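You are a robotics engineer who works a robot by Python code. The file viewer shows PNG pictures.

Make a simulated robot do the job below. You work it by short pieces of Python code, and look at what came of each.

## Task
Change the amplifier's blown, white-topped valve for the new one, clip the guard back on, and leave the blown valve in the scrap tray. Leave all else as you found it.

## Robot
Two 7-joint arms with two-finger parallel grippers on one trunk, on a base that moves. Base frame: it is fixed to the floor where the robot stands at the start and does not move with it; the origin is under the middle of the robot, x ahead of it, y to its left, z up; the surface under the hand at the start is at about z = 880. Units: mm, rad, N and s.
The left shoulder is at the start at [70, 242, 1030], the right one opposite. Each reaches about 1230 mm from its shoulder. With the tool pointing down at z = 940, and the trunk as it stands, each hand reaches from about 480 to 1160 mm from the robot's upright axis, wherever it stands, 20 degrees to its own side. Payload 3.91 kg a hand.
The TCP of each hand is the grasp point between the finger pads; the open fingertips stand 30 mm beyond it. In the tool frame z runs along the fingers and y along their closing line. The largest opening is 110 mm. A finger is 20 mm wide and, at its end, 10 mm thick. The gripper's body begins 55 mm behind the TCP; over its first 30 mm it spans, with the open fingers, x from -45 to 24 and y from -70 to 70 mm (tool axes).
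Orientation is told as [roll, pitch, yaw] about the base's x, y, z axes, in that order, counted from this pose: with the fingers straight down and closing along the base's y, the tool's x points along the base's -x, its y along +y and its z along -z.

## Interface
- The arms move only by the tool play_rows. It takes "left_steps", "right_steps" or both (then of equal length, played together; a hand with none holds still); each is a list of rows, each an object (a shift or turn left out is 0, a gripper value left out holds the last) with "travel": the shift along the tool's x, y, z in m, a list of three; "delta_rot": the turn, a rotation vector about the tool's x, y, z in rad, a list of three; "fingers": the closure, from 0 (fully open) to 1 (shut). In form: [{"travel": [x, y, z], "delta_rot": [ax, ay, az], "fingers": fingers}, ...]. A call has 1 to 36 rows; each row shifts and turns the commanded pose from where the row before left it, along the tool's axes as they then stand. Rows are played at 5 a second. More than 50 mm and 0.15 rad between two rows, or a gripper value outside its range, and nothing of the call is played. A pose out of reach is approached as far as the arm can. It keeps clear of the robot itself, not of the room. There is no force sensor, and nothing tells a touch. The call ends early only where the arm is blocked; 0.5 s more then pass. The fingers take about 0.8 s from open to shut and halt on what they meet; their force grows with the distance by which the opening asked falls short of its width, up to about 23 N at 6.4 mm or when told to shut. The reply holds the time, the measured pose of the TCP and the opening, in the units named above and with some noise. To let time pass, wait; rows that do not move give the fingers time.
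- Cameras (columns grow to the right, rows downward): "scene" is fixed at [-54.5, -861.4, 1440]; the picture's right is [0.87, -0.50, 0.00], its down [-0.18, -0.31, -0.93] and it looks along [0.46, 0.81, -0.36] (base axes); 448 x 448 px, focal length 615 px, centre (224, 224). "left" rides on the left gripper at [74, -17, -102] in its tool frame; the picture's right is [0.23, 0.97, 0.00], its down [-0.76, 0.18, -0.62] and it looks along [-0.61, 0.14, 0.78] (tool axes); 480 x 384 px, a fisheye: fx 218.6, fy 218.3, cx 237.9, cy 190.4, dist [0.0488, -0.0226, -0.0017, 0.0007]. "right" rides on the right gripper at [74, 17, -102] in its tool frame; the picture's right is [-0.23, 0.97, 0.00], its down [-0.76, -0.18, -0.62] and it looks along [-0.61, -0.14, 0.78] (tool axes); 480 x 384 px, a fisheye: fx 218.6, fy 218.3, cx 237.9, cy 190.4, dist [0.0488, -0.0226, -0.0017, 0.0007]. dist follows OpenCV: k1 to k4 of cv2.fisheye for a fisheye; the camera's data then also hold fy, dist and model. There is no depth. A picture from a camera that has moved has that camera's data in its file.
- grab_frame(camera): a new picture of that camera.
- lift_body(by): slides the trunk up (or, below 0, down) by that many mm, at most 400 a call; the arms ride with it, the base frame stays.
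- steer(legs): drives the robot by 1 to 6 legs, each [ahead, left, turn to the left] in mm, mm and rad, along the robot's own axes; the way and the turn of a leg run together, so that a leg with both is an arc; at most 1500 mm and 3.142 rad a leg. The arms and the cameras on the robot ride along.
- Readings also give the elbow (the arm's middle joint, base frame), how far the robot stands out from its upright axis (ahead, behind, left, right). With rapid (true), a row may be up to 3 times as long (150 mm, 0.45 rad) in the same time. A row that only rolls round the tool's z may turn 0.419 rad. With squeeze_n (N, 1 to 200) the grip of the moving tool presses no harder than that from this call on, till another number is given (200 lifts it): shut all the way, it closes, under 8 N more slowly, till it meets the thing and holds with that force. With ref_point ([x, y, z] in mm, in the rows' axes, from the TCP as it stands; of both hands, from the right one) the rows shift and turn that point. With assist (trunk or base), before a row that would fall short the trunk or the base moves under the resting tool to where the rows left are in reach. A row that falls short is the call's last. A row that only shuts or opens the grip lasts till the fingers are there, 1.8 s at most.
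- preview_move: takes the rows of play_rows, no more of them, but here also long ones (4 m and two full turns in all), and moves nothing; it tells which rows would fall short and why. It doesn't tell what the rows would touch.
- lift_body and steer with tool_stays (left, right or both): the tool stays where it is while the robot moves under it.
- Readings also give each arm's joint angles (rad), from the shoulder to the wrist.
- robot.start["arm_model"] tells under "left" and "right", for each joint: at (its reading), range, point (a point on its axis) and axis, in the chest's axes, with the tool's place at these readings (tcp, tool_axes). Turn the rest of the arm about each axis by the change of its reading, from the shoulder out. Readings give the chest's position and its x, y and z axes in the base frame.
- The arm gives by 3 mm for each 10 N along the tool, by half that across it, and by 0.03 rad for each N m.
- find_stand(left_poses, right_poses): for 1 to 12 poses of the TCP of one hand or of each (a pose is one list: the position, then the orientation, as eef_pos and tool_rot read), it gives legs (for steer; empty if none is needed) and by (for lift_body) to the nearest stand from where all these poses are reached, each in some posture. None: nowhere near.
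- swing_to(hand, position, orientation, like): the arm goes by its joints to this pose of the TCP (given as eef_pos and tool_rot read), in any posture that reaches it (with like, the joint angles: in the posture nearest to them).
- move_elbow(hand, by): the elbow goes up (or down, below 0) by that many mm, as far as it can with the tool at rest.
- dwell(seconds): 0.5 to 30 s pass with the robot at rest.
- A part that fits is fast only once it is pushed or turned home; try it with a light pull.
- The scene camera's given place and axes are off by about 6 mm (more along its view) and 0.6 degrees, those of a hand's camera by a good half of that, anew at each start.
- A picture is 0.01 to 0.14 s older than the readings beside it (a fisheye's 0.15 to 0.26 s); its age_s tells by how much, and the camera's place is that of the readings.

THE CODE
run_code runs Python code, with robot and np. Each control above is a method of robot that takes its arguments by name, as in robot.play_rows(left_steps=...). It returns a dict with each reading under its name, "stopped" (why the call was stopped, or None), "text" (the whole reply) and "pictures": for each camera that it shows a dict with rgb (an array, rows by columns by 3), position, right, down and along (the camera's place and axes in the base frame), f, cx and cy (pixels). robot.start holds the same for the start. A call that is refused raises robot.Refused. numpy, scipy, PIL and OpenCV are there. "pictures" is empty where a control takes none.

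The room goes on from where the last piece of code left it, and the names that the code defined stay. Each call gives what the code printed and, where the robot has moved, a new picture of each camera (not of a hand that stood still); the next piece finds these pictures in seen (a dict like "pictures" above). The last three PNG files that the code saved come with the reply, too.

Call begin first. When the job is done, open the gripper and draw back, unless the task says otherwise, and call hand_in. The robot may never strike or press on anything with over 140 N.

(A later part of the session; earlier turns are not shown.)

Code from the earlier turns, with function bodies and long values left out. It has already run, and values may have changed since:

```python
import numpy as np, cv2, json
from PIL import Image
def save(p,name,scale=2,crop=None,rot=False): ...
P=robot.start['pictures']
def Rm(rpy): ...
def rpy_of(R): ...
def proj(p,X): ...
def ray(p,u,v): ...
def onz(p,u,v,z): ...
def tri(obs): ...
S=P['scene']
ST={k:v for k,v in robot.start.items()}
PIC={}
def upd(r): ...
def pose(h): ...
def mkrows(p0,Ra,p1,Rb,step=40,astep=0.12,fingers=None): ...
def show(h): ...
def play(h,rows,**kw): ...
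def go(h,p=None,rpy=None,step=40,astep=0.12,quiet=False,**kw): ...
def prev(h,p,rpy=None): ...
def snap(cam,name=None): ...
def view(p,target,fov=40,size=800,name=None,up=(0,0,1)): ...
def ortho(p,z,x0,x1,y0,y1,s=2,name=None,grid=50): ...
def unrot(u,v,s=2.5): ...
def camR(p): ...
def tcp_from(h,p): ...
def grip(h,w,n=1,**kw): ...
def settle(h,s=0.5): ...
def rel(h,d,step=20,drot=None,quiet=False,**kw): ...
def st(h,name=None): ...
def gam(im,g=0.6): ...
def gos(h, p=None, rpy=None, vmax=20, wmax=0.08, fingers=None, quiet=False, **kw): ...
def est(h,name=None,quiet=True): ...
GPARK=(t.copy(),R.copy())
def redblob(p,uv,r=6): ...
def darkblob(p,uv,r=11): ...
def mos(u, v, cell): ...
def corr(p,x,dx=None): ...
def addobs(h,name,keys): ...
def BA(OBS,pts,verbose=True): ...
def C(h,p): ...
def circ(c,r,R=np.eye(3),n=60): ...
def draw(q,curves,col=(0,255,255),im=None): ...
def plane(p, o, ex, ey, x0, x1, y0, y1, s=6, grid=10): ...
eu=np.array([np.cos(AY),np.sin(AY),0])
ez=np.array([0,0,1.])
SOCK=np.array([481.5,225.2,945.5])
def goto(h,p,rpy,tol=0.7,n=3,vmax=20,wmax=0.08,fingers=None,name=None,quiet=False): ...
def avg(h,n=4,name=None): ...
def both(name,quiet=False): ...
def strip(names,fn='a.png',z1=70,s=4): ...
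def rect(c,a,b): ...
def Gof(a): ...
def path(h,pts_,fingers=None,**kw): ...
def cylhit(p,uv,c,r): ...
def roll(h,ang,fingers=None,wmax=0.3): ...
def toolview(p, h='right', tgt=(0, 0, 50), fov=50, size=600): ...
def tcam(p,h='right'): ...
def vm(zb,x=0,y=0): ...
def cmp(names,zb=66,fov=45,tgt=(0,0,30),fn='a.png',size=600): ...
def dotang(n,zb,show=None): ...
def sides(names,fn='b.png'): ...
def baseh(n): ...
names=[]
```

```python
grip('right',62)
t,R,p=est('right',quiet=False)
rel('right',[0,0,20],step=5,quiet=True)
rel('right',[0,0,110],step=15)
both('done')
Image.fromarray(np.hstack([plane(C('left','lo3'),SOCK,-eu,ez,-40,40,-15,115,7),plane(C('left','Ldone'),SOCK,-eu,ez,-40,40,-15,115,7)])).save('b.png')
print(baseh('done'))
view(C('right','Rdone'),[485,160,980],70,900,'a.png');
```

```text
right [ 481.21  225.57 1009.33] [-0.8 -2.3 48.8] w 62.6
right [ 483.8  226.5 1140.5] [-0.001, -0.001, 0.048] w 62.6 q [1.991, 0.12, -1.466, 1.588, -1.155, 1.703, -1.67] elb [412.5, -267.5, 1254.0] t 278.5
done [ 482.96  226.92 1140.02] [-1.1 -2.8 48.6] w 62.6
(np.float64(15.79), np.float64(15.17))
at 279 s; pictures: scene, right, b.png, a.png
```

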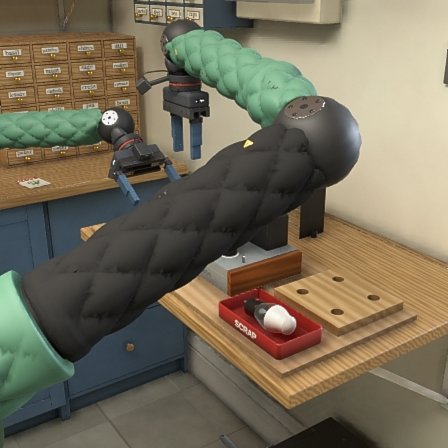

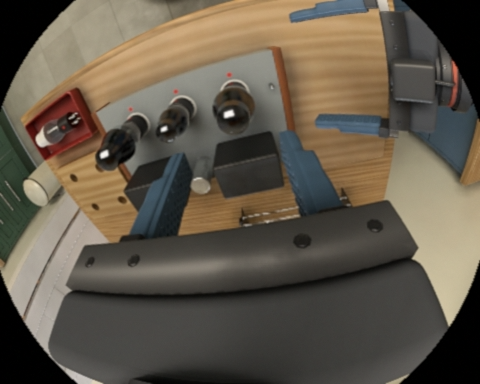

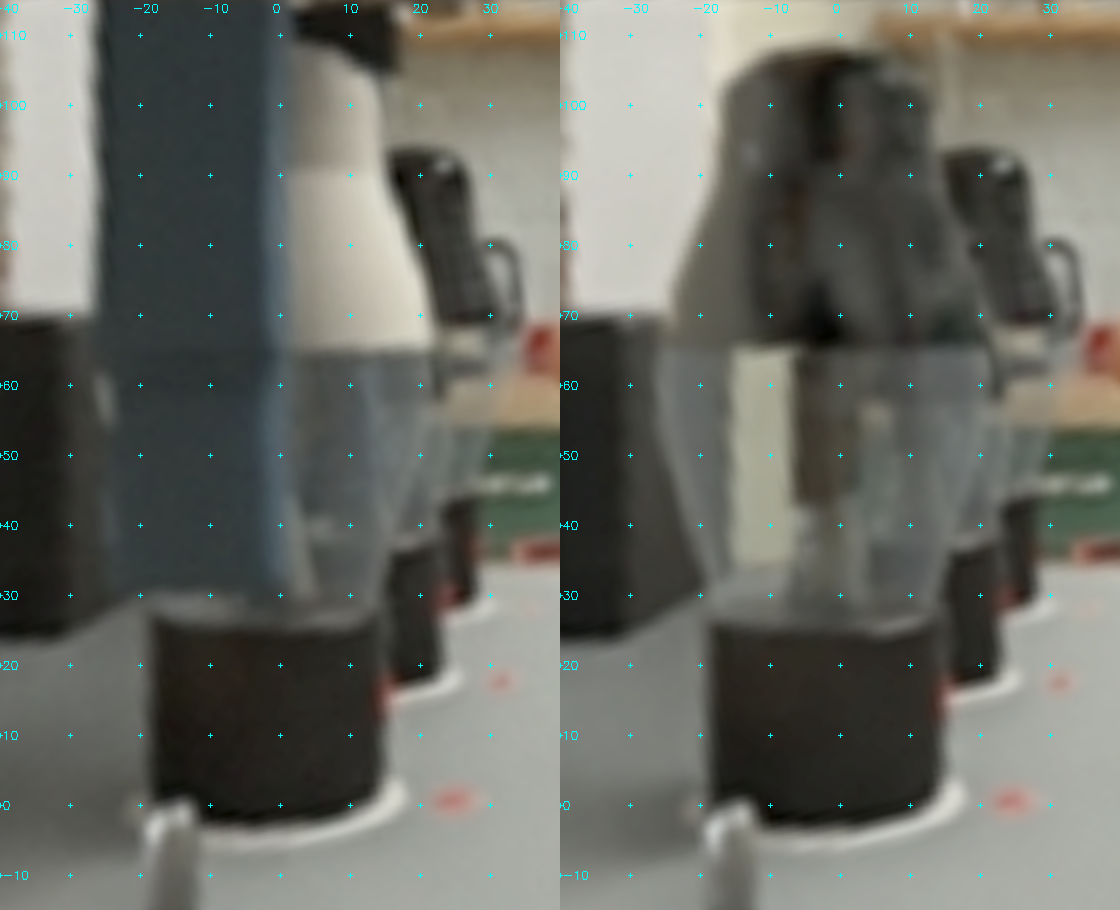

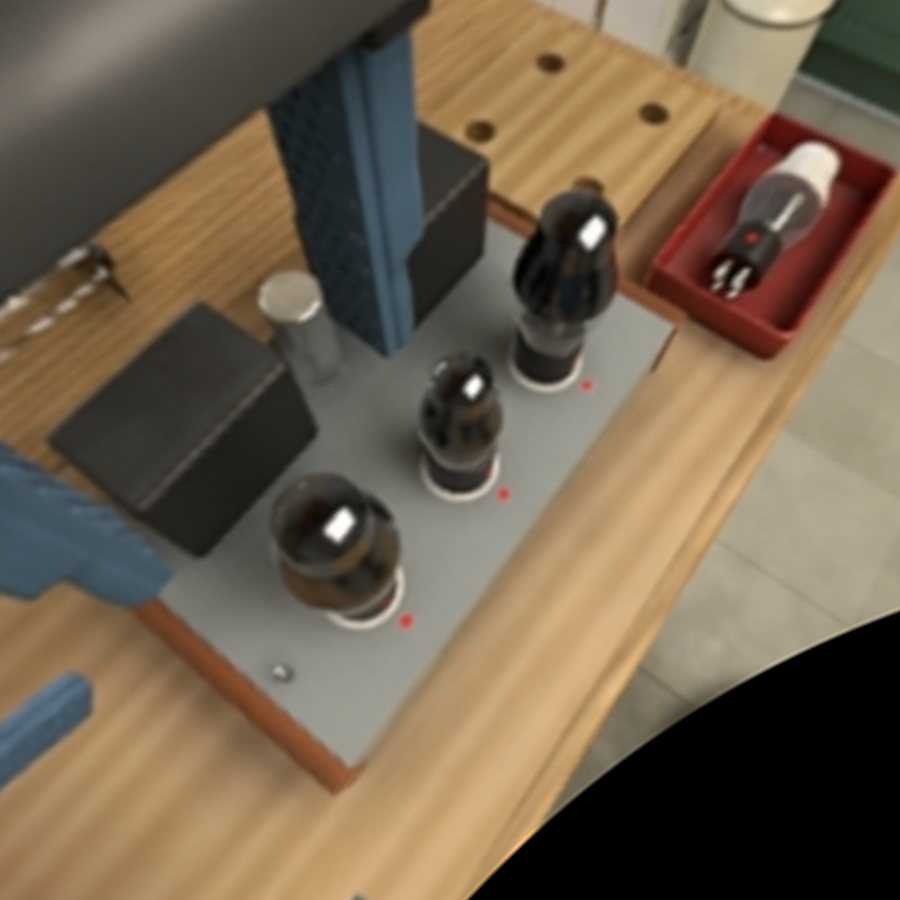

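```python
gos('right',[440,-73,1170],[0,-0.1,0.8],vmax=40,wmax=0.12,fingers=0.0)
goto('right',[439.3,-73.5,1030],[0.001,-0.101,0.796],vmax=30,n=2)
gos('left',[462,420,1110],[0,-0.6,-1.45],vmax=30,wmax=0.12)
gos('left',[600,400,1170],[0,0,-1.488],vmax=40,wmax=0.12,fingers=1-45/110)
print(GPARK[0],rpy_of(GPARK[1])*1000)
t,R,p=goto('left',[778.3,310.8,1144.5],[-0.004,0.001,-1.4885],vmax=30,n=2,name='gb0')
a=toolview(PIC['g_rel_up'],'left',(0,0,130),60); b=toolview(PIC['gb0'],'left',(0,0,130),60)
Image.fromarray(gam(np.hstack([a['rgb'],b['rgb']]),0.7)).save('a.png')
```

```text
right [ 439.2  -72.7 1169.1] [-0.004, -0.097, 0.805] w 110.3 q [1.911, 0.675, -1.271, 2.023, -1.157, 1.813, -2.496] elb [335.5, -551.8, 1186.6] t 281.8
 right [ 439.27  -73.61 1030.52] [  -1.7 -101.2  794.7] w 110.3 q [1.759, 0.724, -1.356, 2.166, -1.333, 1.686, -2.457]
left [ 462.3  420.8 1111.1] [0.007, -0.605, -1.452] w 109.9 q [-0.681, 1.78, 1.063, 1.967, 2.309, -1.424, -0.826] elb [22.8, 765.3, 1127.8] t 287.4
left [ 599.4  399.4 1168.2] [-0.005, 0.003, -1.483] w 44.5 q [-0.691, 2.234, 0.979, 1.639, 2.073, -1.684, -0.881] elb [162.2, 647.4, 1289.2] t 289.5
[ 777.79  310.54 1034.52] [   -6.37     1.06 -1489.21]
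gb0 left [ 778.18  310.01 1144.94] [   -0.5     3.7 -1491.5] w 44.5 q [-0.983, 2.545, 1.133, 1.187, 2.035, -1.672, -0.986]
at 294 s; pictures: scene, right, left, a.png
```

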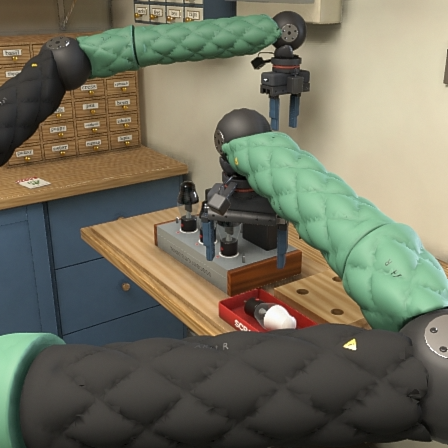

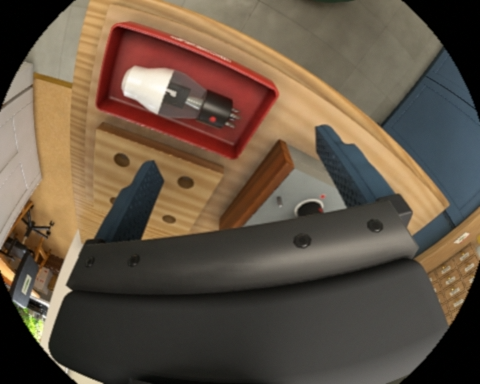

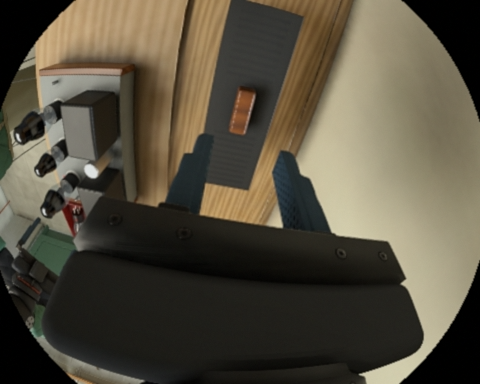

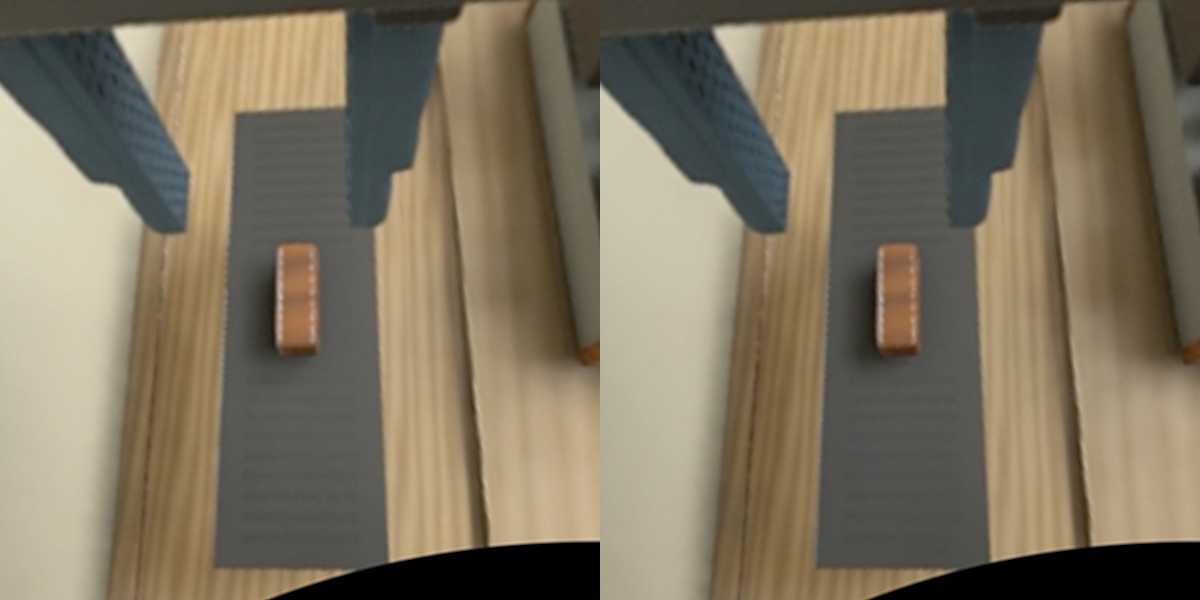

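```python
t,R,p=goto('left',[778.0,310.9,1055],[-0.003,0.001,-1.489],vmax=15,n=2)
t,R,p=goto('left',[778.0,310.9,1036.0],[-0.003,0.001,-1.489],vmax=6,n=2)
play('left',[{'fingers':1-28/110}],squeeze_n=200)
play('left',[{'fingers':1.0}],squeeze_n=200)
t,R,p=est('left',quiet=False)
play('left',[{'travel':[0,0,-0.002],'fingers':1.0}]*5)
t,R,p=est('left',quiet=False); p=avg('left',3,'gb1')
def shift(a,b,box):
    x0,y0,x1,y1=box
    A=a['rgb'][y0:y1,x0:x1].astype(np.float32).mean(2);B=b['rgb'].astype(np.float32).mean(2)
    W=np.array([[1,0,x0],[0,1,y0]],np.float32)
    cc,W=cv2.findTransformECC(A,B,W,cv2.MOTION_TRANSLATION,(3,200,1e-6),None,1)
    return np.round(W[:,2]-[x0,y0],2),round(cc,3)
print('knob',shift(PIC['gu6'],p,(234,116,272,136)),'knob far',shift(PIC['gu6'],p,(233,185,255,205)),'guard corner',shift(PIC['gu6'],p,(338,0,358,20)))
a=toolview(PIC['gu6'],'left',(30,0,30),80); b=toolview(p,'left',(30,0,30),80)
Image.fromarray(gam(np.hstack([a['rgb'],b['rgb']]),0.7)).save('a.png')
```

```text
left [ 778.46  310.65 1054.62] [   -6.8    -3.4 -1482.9] w 44.5 q [-1.056, 2.501, 1.117, 1.278, 1.997, -1.567, -0.941]
 left [ 777.82  311.01 1035.69] [   -3.3     1.9 -1491.8] w 44.5 q [-1.068, 2.494, 1.105, 1.3, 1.983, -1.539, -0.941]
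 left [ 776.98  310.98 1035.98] [    2.     -3.1 -1492.3] w 17.7
 left [ 778.56  311.26 1045.67] [    2.1    -2.8 -1492. ] w 17.7
knob (array([-0.25,  0.02]), 0.968) knob far (array([-0.21,  0.16]), 0.919) guard corner (array([-0.59,  1.09]), 0.98)
at 304 s; pictures: scene, left, a.png
```

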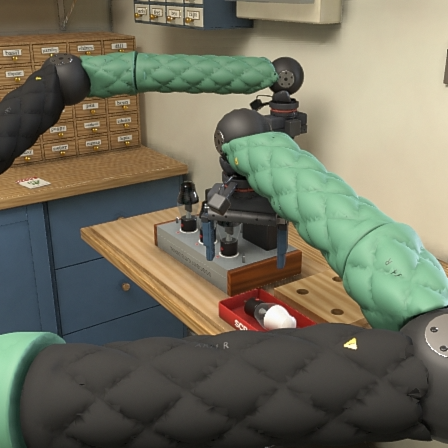

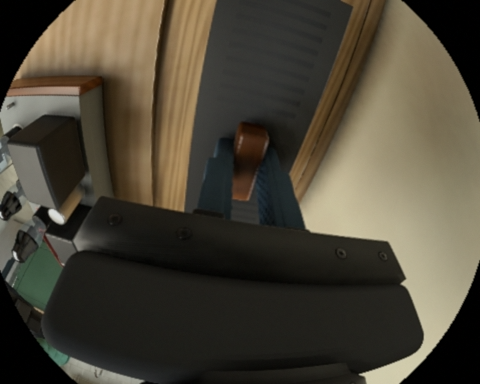

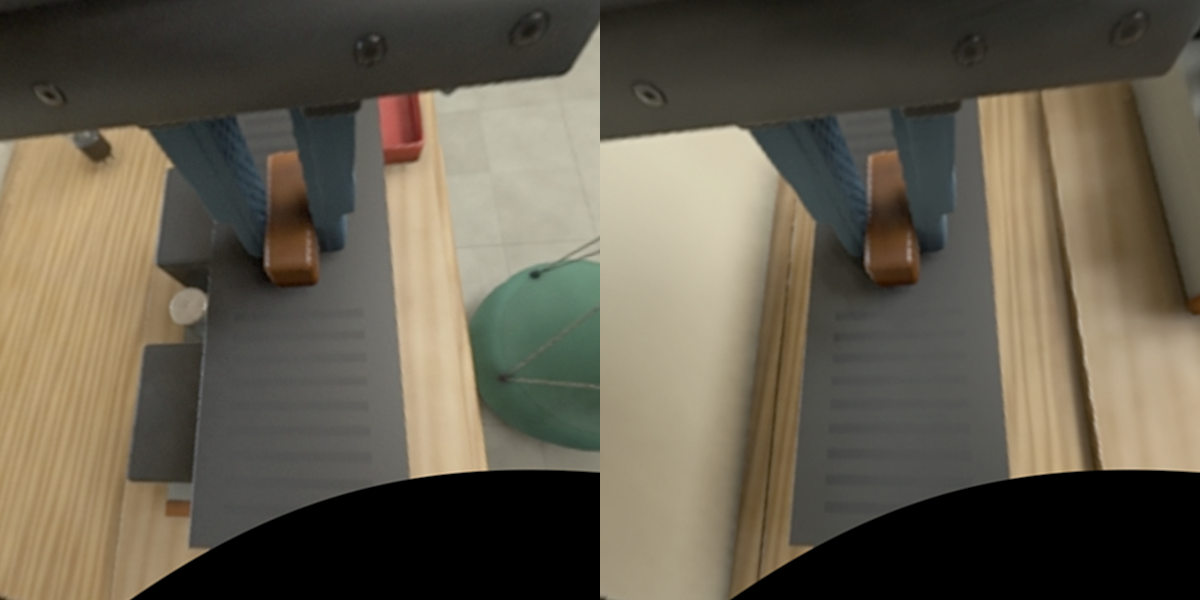

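```python
GR=[-0.003,0.0,-1.4893]
for tgt in ([765,303,1190],[690,265,1245]):
    prev('left',tgt,GR); gos('left',tgt,GR,vmax=18,fingers=1.0)
    assert ST['left_gripper_width']>15
t,R,p=goto('left',[488.6,151.5,1245],GR,vmax=18,fingers=1.0,n=2,name='gb2')
assert ST['left_gripper_width']>15
t,R,p=goto('left',[488.7,151.6,1220],GR,vmax=8,fingers=1.0,n=2,name='gb3')
a=toolview(PIC['gv2'],'left',(30,0,30),90); b=toolview(p,'left',(30,0,30),90)
Image.fromarray(gam(np.hstack([a['rgb'],b['rgb']]),0.7)).save('a.png')
save(snap('scene'),'c.png',5,(130,90,310,290))
```

```text
every row is in reach
STOPPED stopped in row 13 (left hand): the arm was blocked; the commanded pose is now the measured one
left [ 754.9  302.2 1169.7] [-0.015, 0.005, -1.495] w 17.7 q [-0.979, 2.522, 1.203, 1.225, 2.018, -1.737, -0.944] elb [307.4, 528.7, 1275.2] t 308.1
every row is in reach
left [ 690.2  265.7 1245.2] [-0.01, 0.0, -1.495] w 17.7 q [-0.867, 2.512, 1.223, 1.332, 2.091, -1.794, -0.836] elb [276.0, 536.1, 1315.0] t 310.4
gb2 left [ 488.4   151.37 1245.03] [   -0.2     3.  -1485.1] w 17.7 q [-0.726, 2.435, 1.3, 1.819, 2.239, -1.71, -0.414]
gb3 left [ 488.82  150.55 1219.52] [   -4.8    -3.7 -1485.3] w 17.7 q [-0.752, 2.421, 1.295, 1.854, 2.224, -1.681, -0.403]
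at 320 s; pictures: scene, left, a.png, c.png
```

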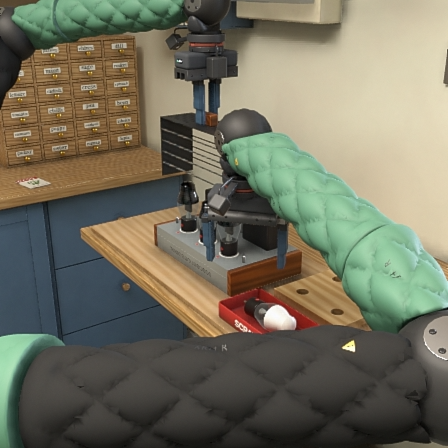

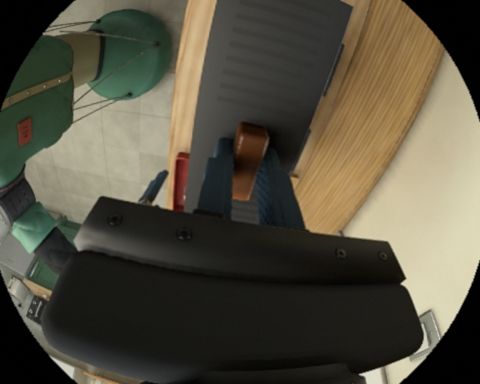

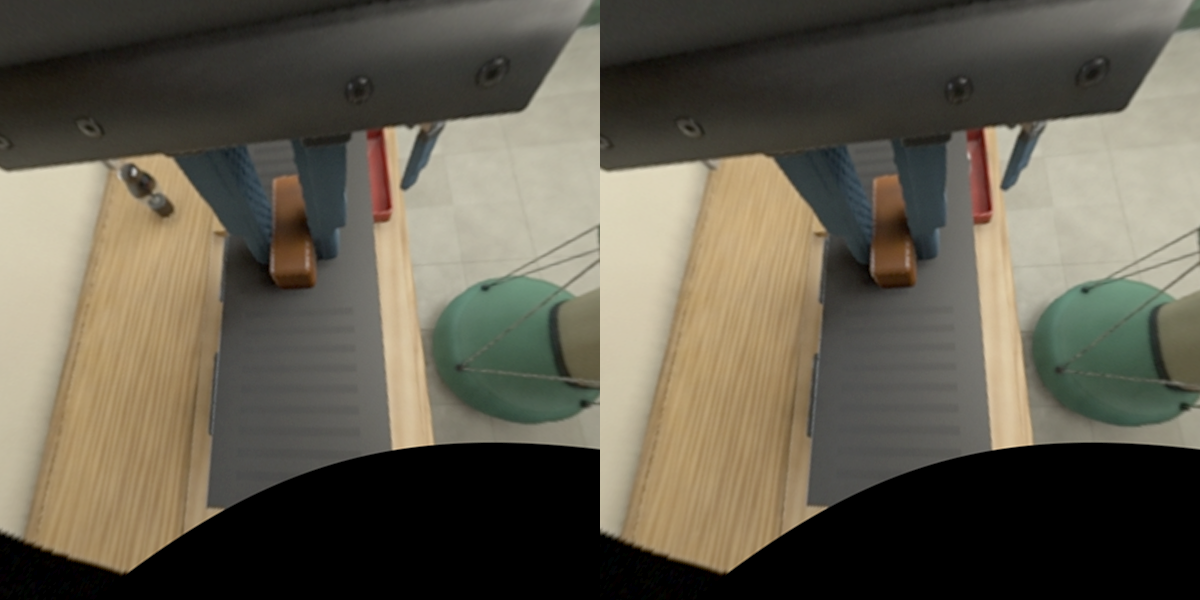

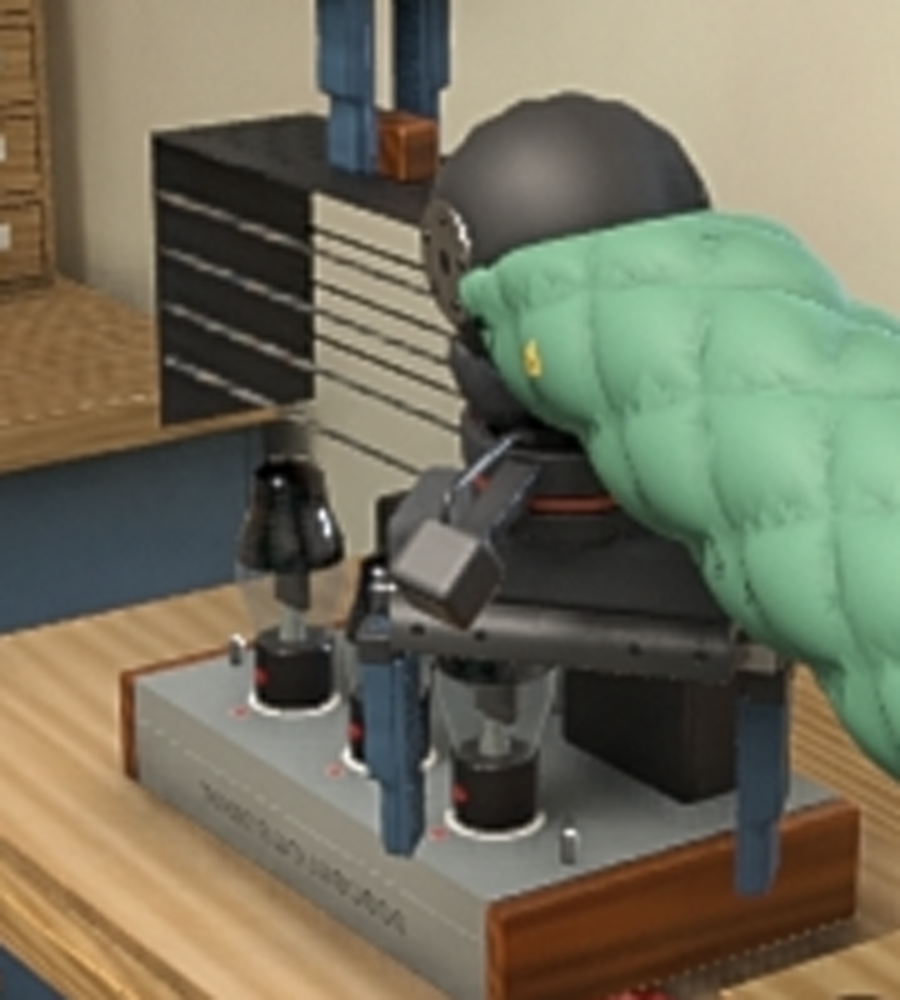

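```python
s=snap('scene')
save(np.vstack([P['scene']['rgb'][0:70,200:400],s['rgb'][0:70,200:400]]),'a.png',6)
for n in ['knob']:
    print(shift(PIC['gb1'],PIC['gb3'],(234,116,272,136)),shift(PIC['gu6'],PIC['gb3'],(234,116,272,136)),shift(PIC['gv2'],PIC['gb3'],(338,0,358,20)))
# where are the cabinet's corners if its face is at various x?
for u,v in [(266,6),(321,23),(340,21)]:
    d=ray(S,u,v); print((u,v),[np.round(S['position']+d*(x-S['position'][0])/d[0]) for x in (780,810,840,930)])
print(proj(S,[[768,305,1175+190],[778,310,1144+190]]))
```

```text
(array([0.01, 0.76]), 0.969) (array([-0.25,  0.79]), 0.993) (array([-0.29,  1.05]), 0.996)
(266, 6) [array([ 780.,  404., 1398.]), array([ 810.,  450., 1397.]), array([ 840.,  495., 1395.]), array([ 930.,  632., 1391.])]
(321, 23) [array([ 780.,  197., 1370.]), array([ 810.,  235., 1368.]), array([ 840.,  273., 1365.]), array([ 930.,  387., 1358.])]
(340, 21) [array([ 780.,  137., 1377.]), array([ 810.,  173., 1374.]), array([ 840.,  209., 1372.]), array([ 930.,  317., 1365.])]
[[285.95  23.23]
 [287.84  37.6 ]]
at 320 s; pictures: a.png
```

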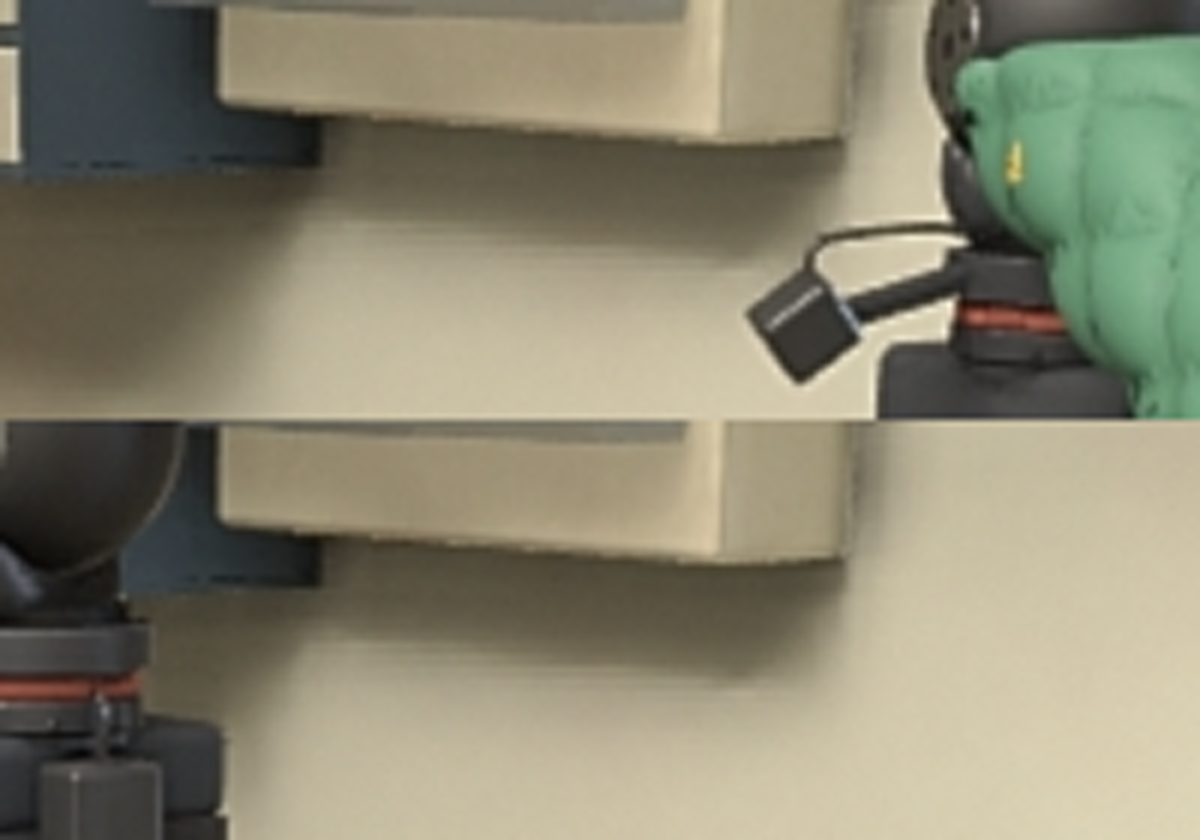

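```python
t,R,p=goto('left',[488.7,151.8,1190],GR,vmax=6,fingers=1.0,n=2)
t,R,p=goto('left',[488.7,151.8,1160],GR,vmax=6,fingers=1.0,n=2)
t,R,p=goto('left',[488.7,151.8,1126],GR,vmax=6,fingers=1.0,n=2)
p=avg('left',3,'gb5'); q=avg('right',3,'rgb5')
POST=np.array([499.3,27,945.5])
def clipcmp(names,fn='a.png'):
    ims=[]
    for n in names:
        ims.append(gam(view(C('right',n),[490,40,958],20,450)['rgb']))
    Image.fromarray(np.hstack(ims)).save(fn)
clipcmp(['rgu4','rgu5','rgb5'])
a=toolview(PIC['gu5'],'left',(30,0,30),90); b=toolview(p,'left',(30,0,30),90)
Image.fromarray(gam(np.hstack([a['rgb'],b['rgb']]),0.7)).save('b.png')
```

```text
left [ 488.63  151.97 1189.76] [   -3.8     3.7 -1485.5] w 17.7 q [-0.763, 2.409, 1.269, 1.897, 2.197, -1.641, -0.393]
 left [ 488.48  153.15 1159.31] [   -3.9    -3.5 -1488.3] w 17.7 q [-0.794, 2.393, 1.26, 1.934, 2.168, -1.602, -0.382]
 left [ 489.34  151.05 1125.86] [   -3.2    -3.3 -1489.1] w 17.7 q [-0.824, 2.388, 1.244, 1.972, 2.133, -1.56, -0.363]
at 330 s; pictures: scene, left, a.png, b.png
```

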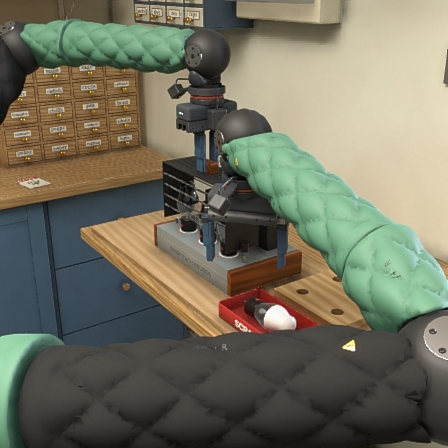

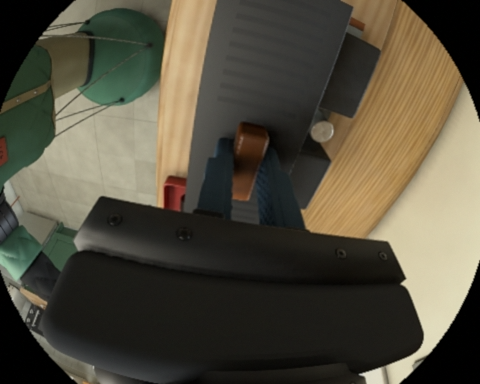

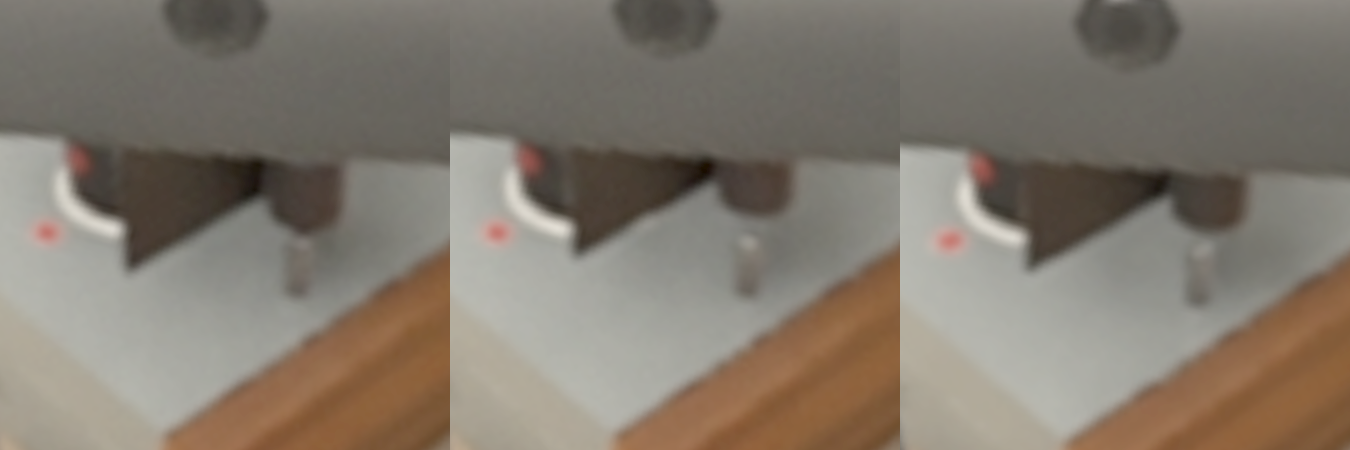

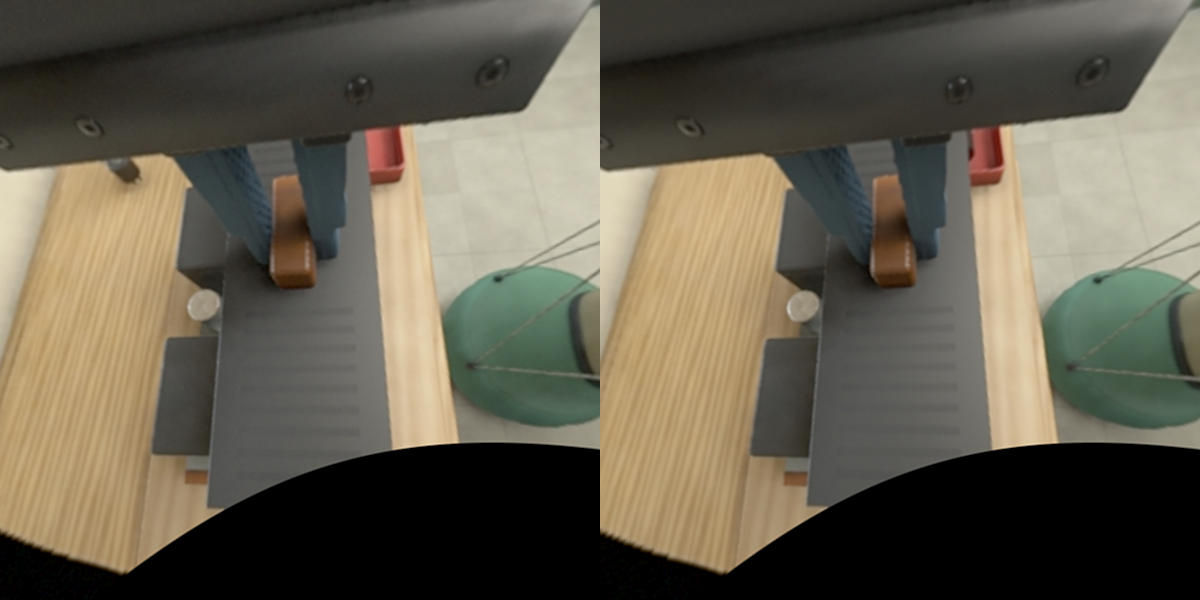

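```python
zc=t[2]; names=[]
for i in range(6):
    play('left',[{'travel':[0.0002 if i==0 else 0,0,0.0015],'fingers':1.0}]*2); zc-=3
    t,R,p=est('left','gc%d'%i); q=avg('right',2,'rgc%d'%i); names.append('rgc%d'%i)
    print(round(zc,1),t,np.round(rpy_of(R)*1000,1),p['w'],shift(PIC['gb5'],p,(234,116,272,136)),shift(PIC['gb5'],p,(338,0,358,20)))
    if t[2]-zc>2.5: break
ims=[gam(view(C('right',n),[490,40,958],20,400)['rgb']) for n in names]
while len(ims)<6: ims.append(ims[0]*0)
Image.fromarray(np.vstack([np.hstack(ims[:3]),np.hstack(ims[3:])])).save('a.png')
```

```text
1122.9 [ 488.14  150.76 1123.44] [   -3.3    -3.8 -1489.1] 17.7 (array([-0.04,  0.02]), 0.999) (array([ 0.05, -0.03]), 0.998)
1119.9 [ 488.72  151.41 1120.83] [   -2.3    -4.1 -1488. ] 17.7 (array([-0.03,  0.01]), 0.999) (array([ 0.11, -0.02]), 0.996)
1116.9 [ 489.04  151.73 1117.16] [   -3.4    -3.5 -1487.5] 17.7 (array([-0.04,  0.02]), 0.999) (array([ 0.14, -0.11]), 0.985)
1113.9 [ 487.95  151.19 1115.36] [   -4.4    -3.  -1488.6] 17.7 (array([-0.01,  0.01]), 0.998) (array([ 0.11, -0.15]), 0.969)
1110.9 [ 489.1   150.61 1111.12] [   -4.      1.5 -1487.8] 17.7 (array([-0.01,  0.02]), 0.999) (array([ 0.24, -0.15]), 0.964)
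1107.9 [ 488.53  151.16 1108.74] [   -2.5     0.4 -1488. ] 17.7 (array([-0.  ,  0.01]), 0.999) (array([ 0.19, -0.18]), 0.948)
at 337 s; pictures: scene, left, a.png
```

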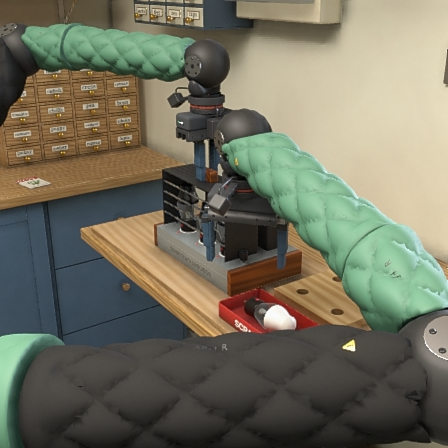

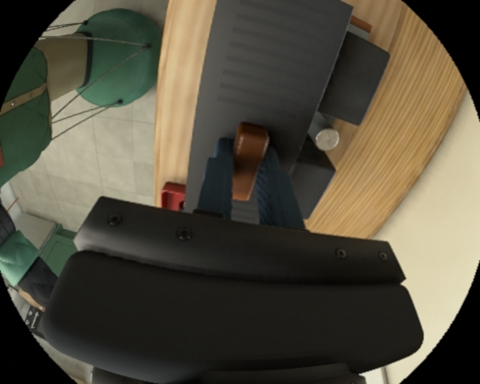

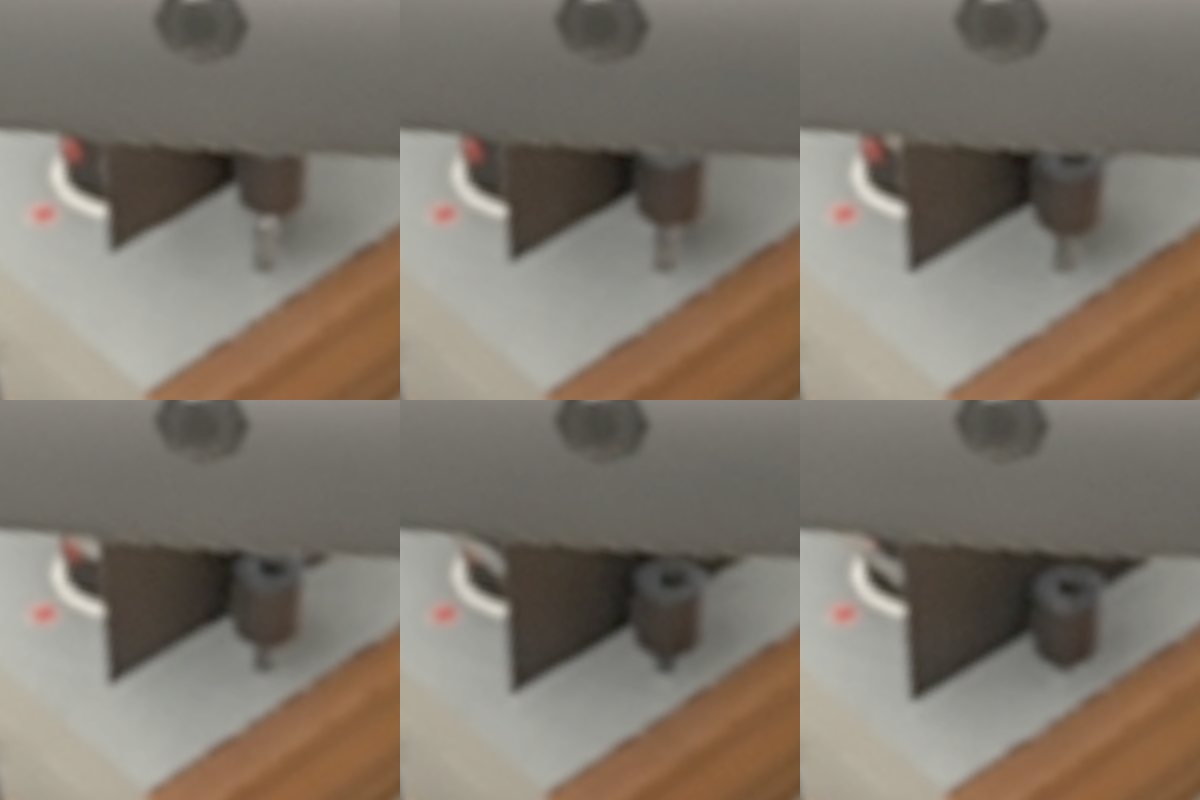

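```python
names=[]
for i in range(6,11):
    play('left',[{'travel':[0,0,0.00125],'fingers':1.0}]*2); zc-=2.5
    t,R,p=est('left','gc%d'%i); q=avg('right',2,'rgc%d'%i); names.append('rgc%d'%i)
    print(round(zc,1),t,np.round(rpy_of(R)*1000,1),p['w'],shift(PIC['gb5'],p,(234,116,272,136)),shift(PIC['rgc5'],q,(270,190,290,215)))
ims=[gam(view(C('right',n),[490,40,958],20,400)['rgb']) for n in names+['r_clip0']]
Image.fromarray(np.vstack([np.hstack(ims[:3]),np.hstack(ims[3:])])).save('a.png')
```

```text
1105.4 [ 487.93  151.68 1106.73] [   -3.5     2.7 -1487.8] 17.7 (array([-0.01,  0.02]), 0.998) (array([ 0.09, -0.97]), 0.99)
1102.9 [ 487.65  151.46 1104.74] [   -3.4     1.9 -1487.8] 17.7 (array([-0.05,  0.03]), 0.998) (array([ 0.18, -2.41]), 0.961)
1100.4 [ 487.75  151.53 1102.64] [   -1.5     0.4 -1487.1] 17.7 (array([ 0.02, -0.01]), 0.998) (array([-0.28, -2.95]), 0.941)
1097.9 [ 487.75  151.55 1102.64] [   -1.1    -0.5 -1485.4] 17.7 (array([ 0.03, -0.03]), 0.998) (array([-0.49, -2.99]), 0.941)
1095.4 [ 487.75  151.5  1102.59] [   -1.1    -0.5 -1485.3] 17.7 (array([ 0.04, -0.04]), 0.998) (array([-0.49, -2.92]), 0.939)
at 343 s; pictures: scene, left, a.png
```

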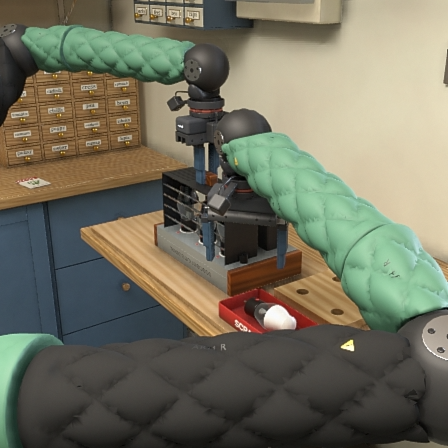

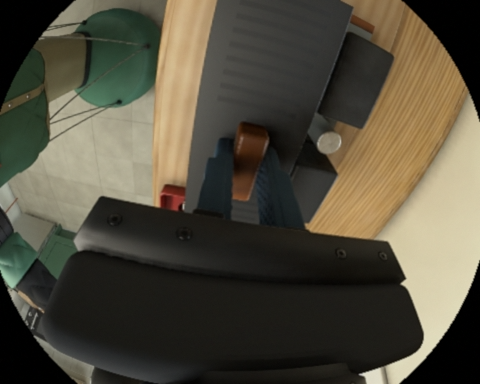

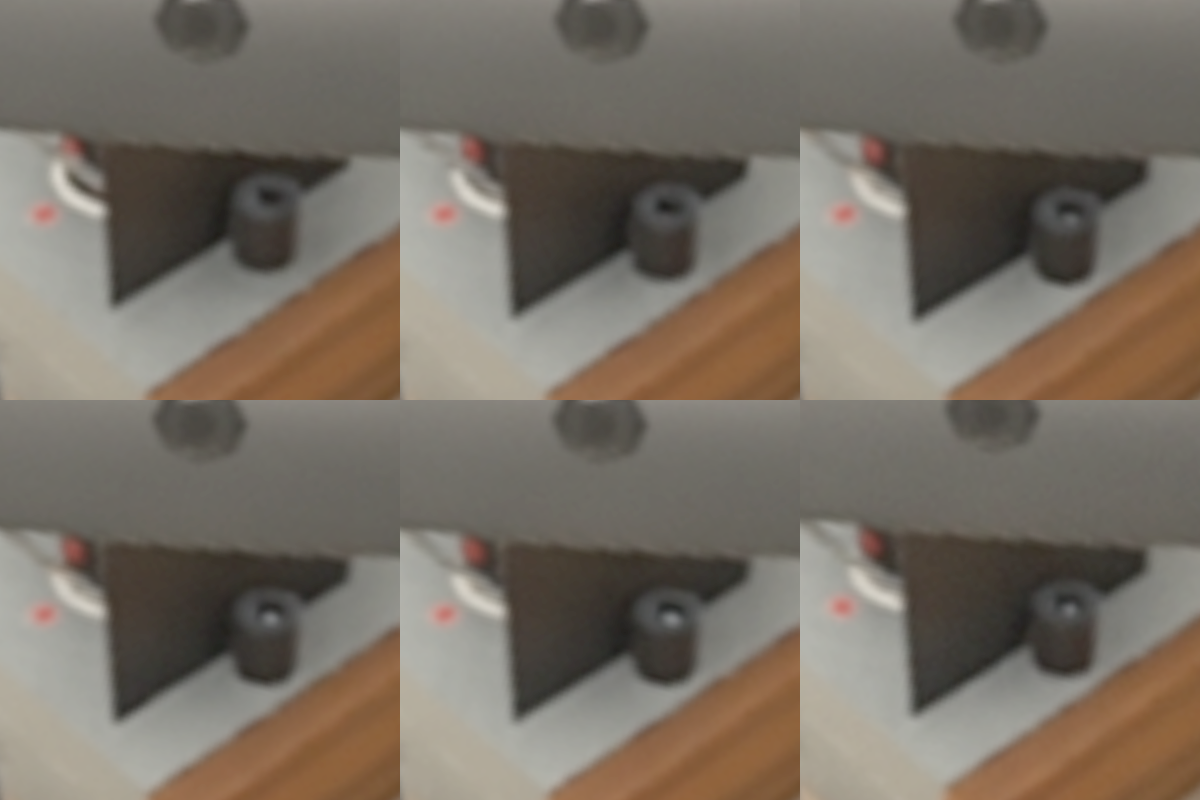

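```python
play('left',[{'travel':[0,0,-0.002],'fingers':1.0}]*3)
t,R,p=est('left',quiet=False)
grip('left',45)
rel('left',[0,0,25],step=6,quiet=True)
rel('left',[0,0,60],step=20)
q=avg('right',3,'r_fin'); PIC['s_fin']=snap('scene')
gos('left',[480,330,1180],[0,0,-1.5],vmax=35,fingers=0.0)
t,R,p=est('left'); p=avg('left',3,'l6b')
gos('left',[470,400,1120],[0,-0.2,-1.5],vmax=35,quiet=True)
t,R,p=goto('left',[469.2,364,1000.7],[0,-0.294,-1.495],vmax=25,n=2); p=avg('left',3,'l7b')
a=[gam(view(C('left',n),[476,275,950],25,500)['rgb'],0.5) for n in ['l7','l7b']]
b=[gam(view(C('left',n),[476,275,990],30,500)['rgb'],0.5) for n in ['l6','l6b']]
Image.fromarray(np.vstack([np.hstack(a),np.hstack(b)])).save('a.png')
clipcmp(['r_clip0','r_fin'],'b.png')
```

```text
left [ 487.79  151.52 1102.63] [   -1.2    -0.3 -1485.3] w 17.7
left [ 487.9  149.6 1188.6] [-0.002, -0.002, -1.485] w 44.6 q [-0.766, 2.409, 1.267, 1.899, 2.197, -1.634, -0.393] elb [223.7, 575.5, 1330.6] t 347.6
left [ 481.   330.5 1178.7] [-0.001, 0.004, -1.502] w 110.0 q [-0.724, 2.126, 1.211, 1.925, 2.094, -1.773, -0.621] elb [137.5, 685.7, 1255.7] t 350.2
 left [ 469.35  364.08 1001.55] [   -5.5  -292.7 -1494.2] w 110.0 q [-0.836, 1.892, 1.052, 2.093, 2.039, -1.401, -0.716]
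at 356 s; pictures: scene, left, a.png, b.png
```

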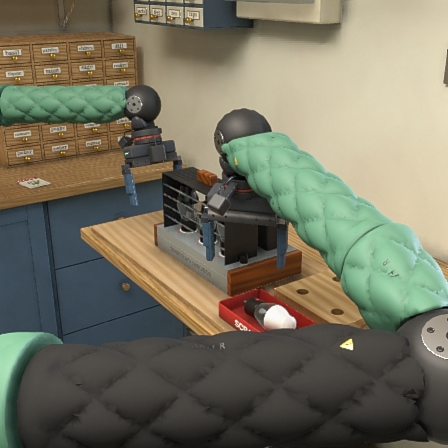

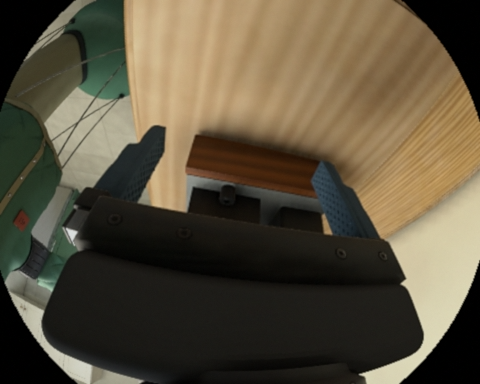

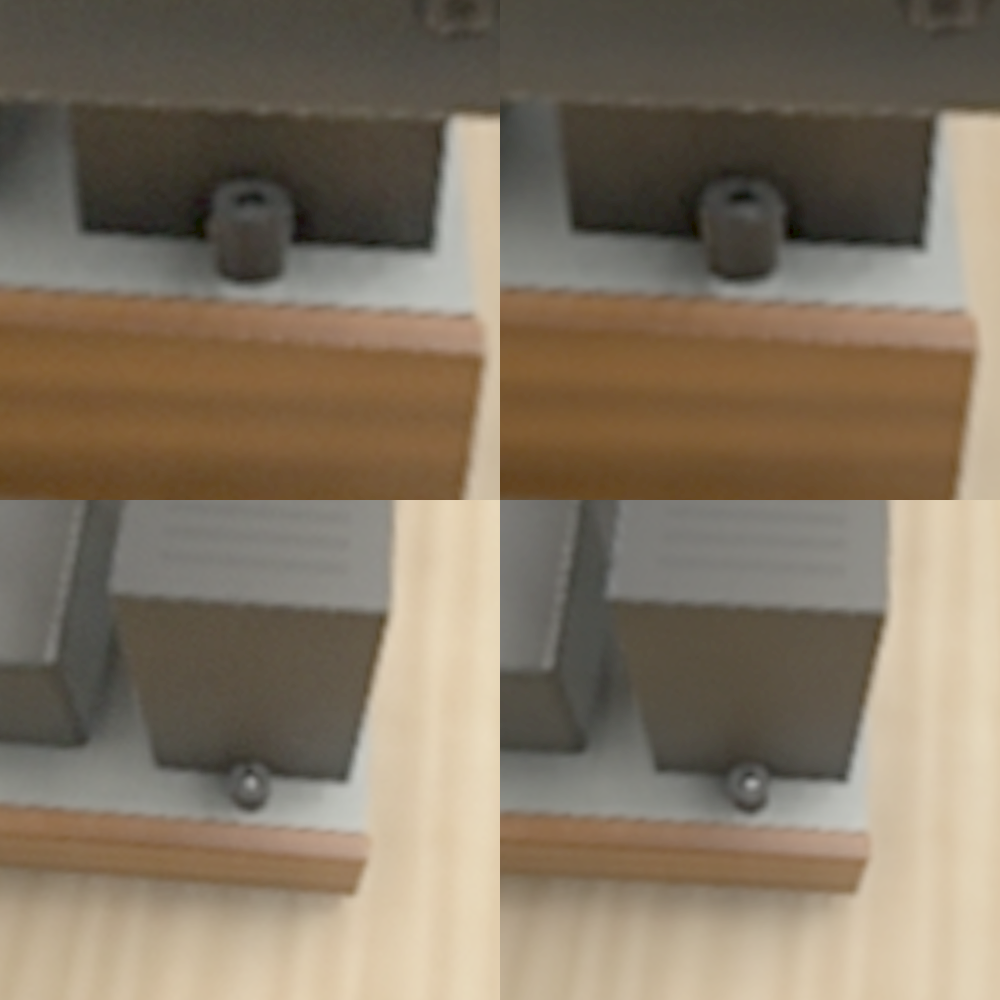

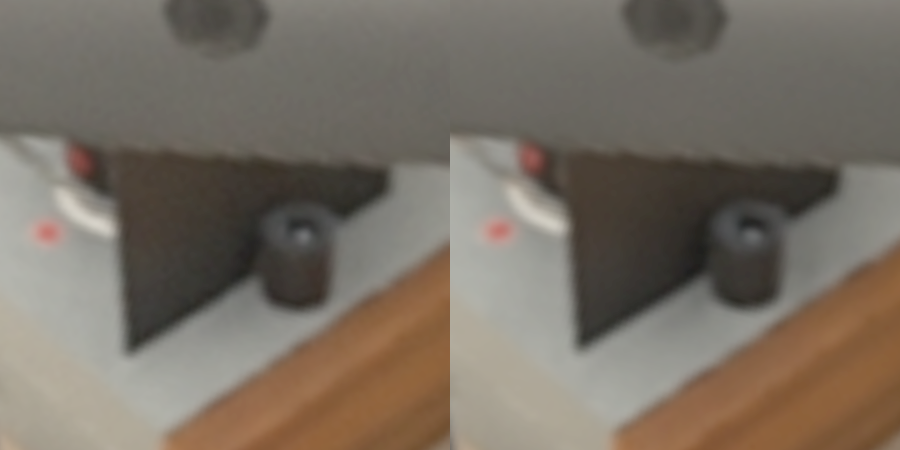

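```python
gos('right',[440,-110,1200],[0,0,0.3],vmax=35,wmax=0.12)
gos('left',[465,420,1180],[0,0,-1.2],vmax=35,wmax=0.12,quiet=True)
gos('left',[340,200,1200],[0,-0.1,0.07],vmax=40,wmax=0.14,quiet=True)
gos('left',[334,170,1055],[0,-0.4,0.07],vmax=30)
t,R,p=est('left'); p=avg('left',3,'l4b')
a=[gam(view(C('left',n),[480,160,965],55,700)['rgb'],0.8) for n in ['l4','l4b']]
Image.fromarray(np.hstack(a)).save('a.png')
gos('left',[340,200,1220],[0,0,0.0],vmax=35,quiet=True)
gos('left',[380,450,1230],[0,0,0.0],vmax=40)
gos('right',[520,-120,1250],[0,0.25,0.0],vmax=35)
upd(robot.dwell(seconds=2))
p=avg('right',2,'r_end'); save(p,'b.png',2.5,(100,0,480,240),rot=True)
save(snap('scene'),'c.png',2.5)
```

```text
right [ 439.8 -109.3 1199.5] [-0.006, 0.0, 0.301] w 110.3 q [2.103, 0.721, -1.457, 1.965, -1.018, 1.824, -2.1] elb [292.4, -569.1, 1250.3] t 358.2
left [ 336.2  170.4 1055.1] [-0.001, -0.401, 0.075] w 110.0 q [-0.422, 2.316, 0.922, 2.506, 1.822, -1.189, 1.536] elb [99.3, 621.6, 1375.7] t 366.0
left [ 378.   449.9 1229.4] [-0.001, -0.003, 0.001] w 110.0 q [-0.271, 1.948, 0.874, 1.983, 2.162, -1.901, 0.73] elb [1.6, 733.0, 1238.6] t 370.9
right [ 519.4 -120.5 1251.2] [0.003, 0.25, -0.001] w 110.3 q [2.262, 0.614, -1.733, 1.632, -0.771, 1.892, -2.049] elb [282.7, -525.0, 1317.9] t 372.9
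at 375 s; pictures: scene, right, left, a.png, b.png, c.png
```

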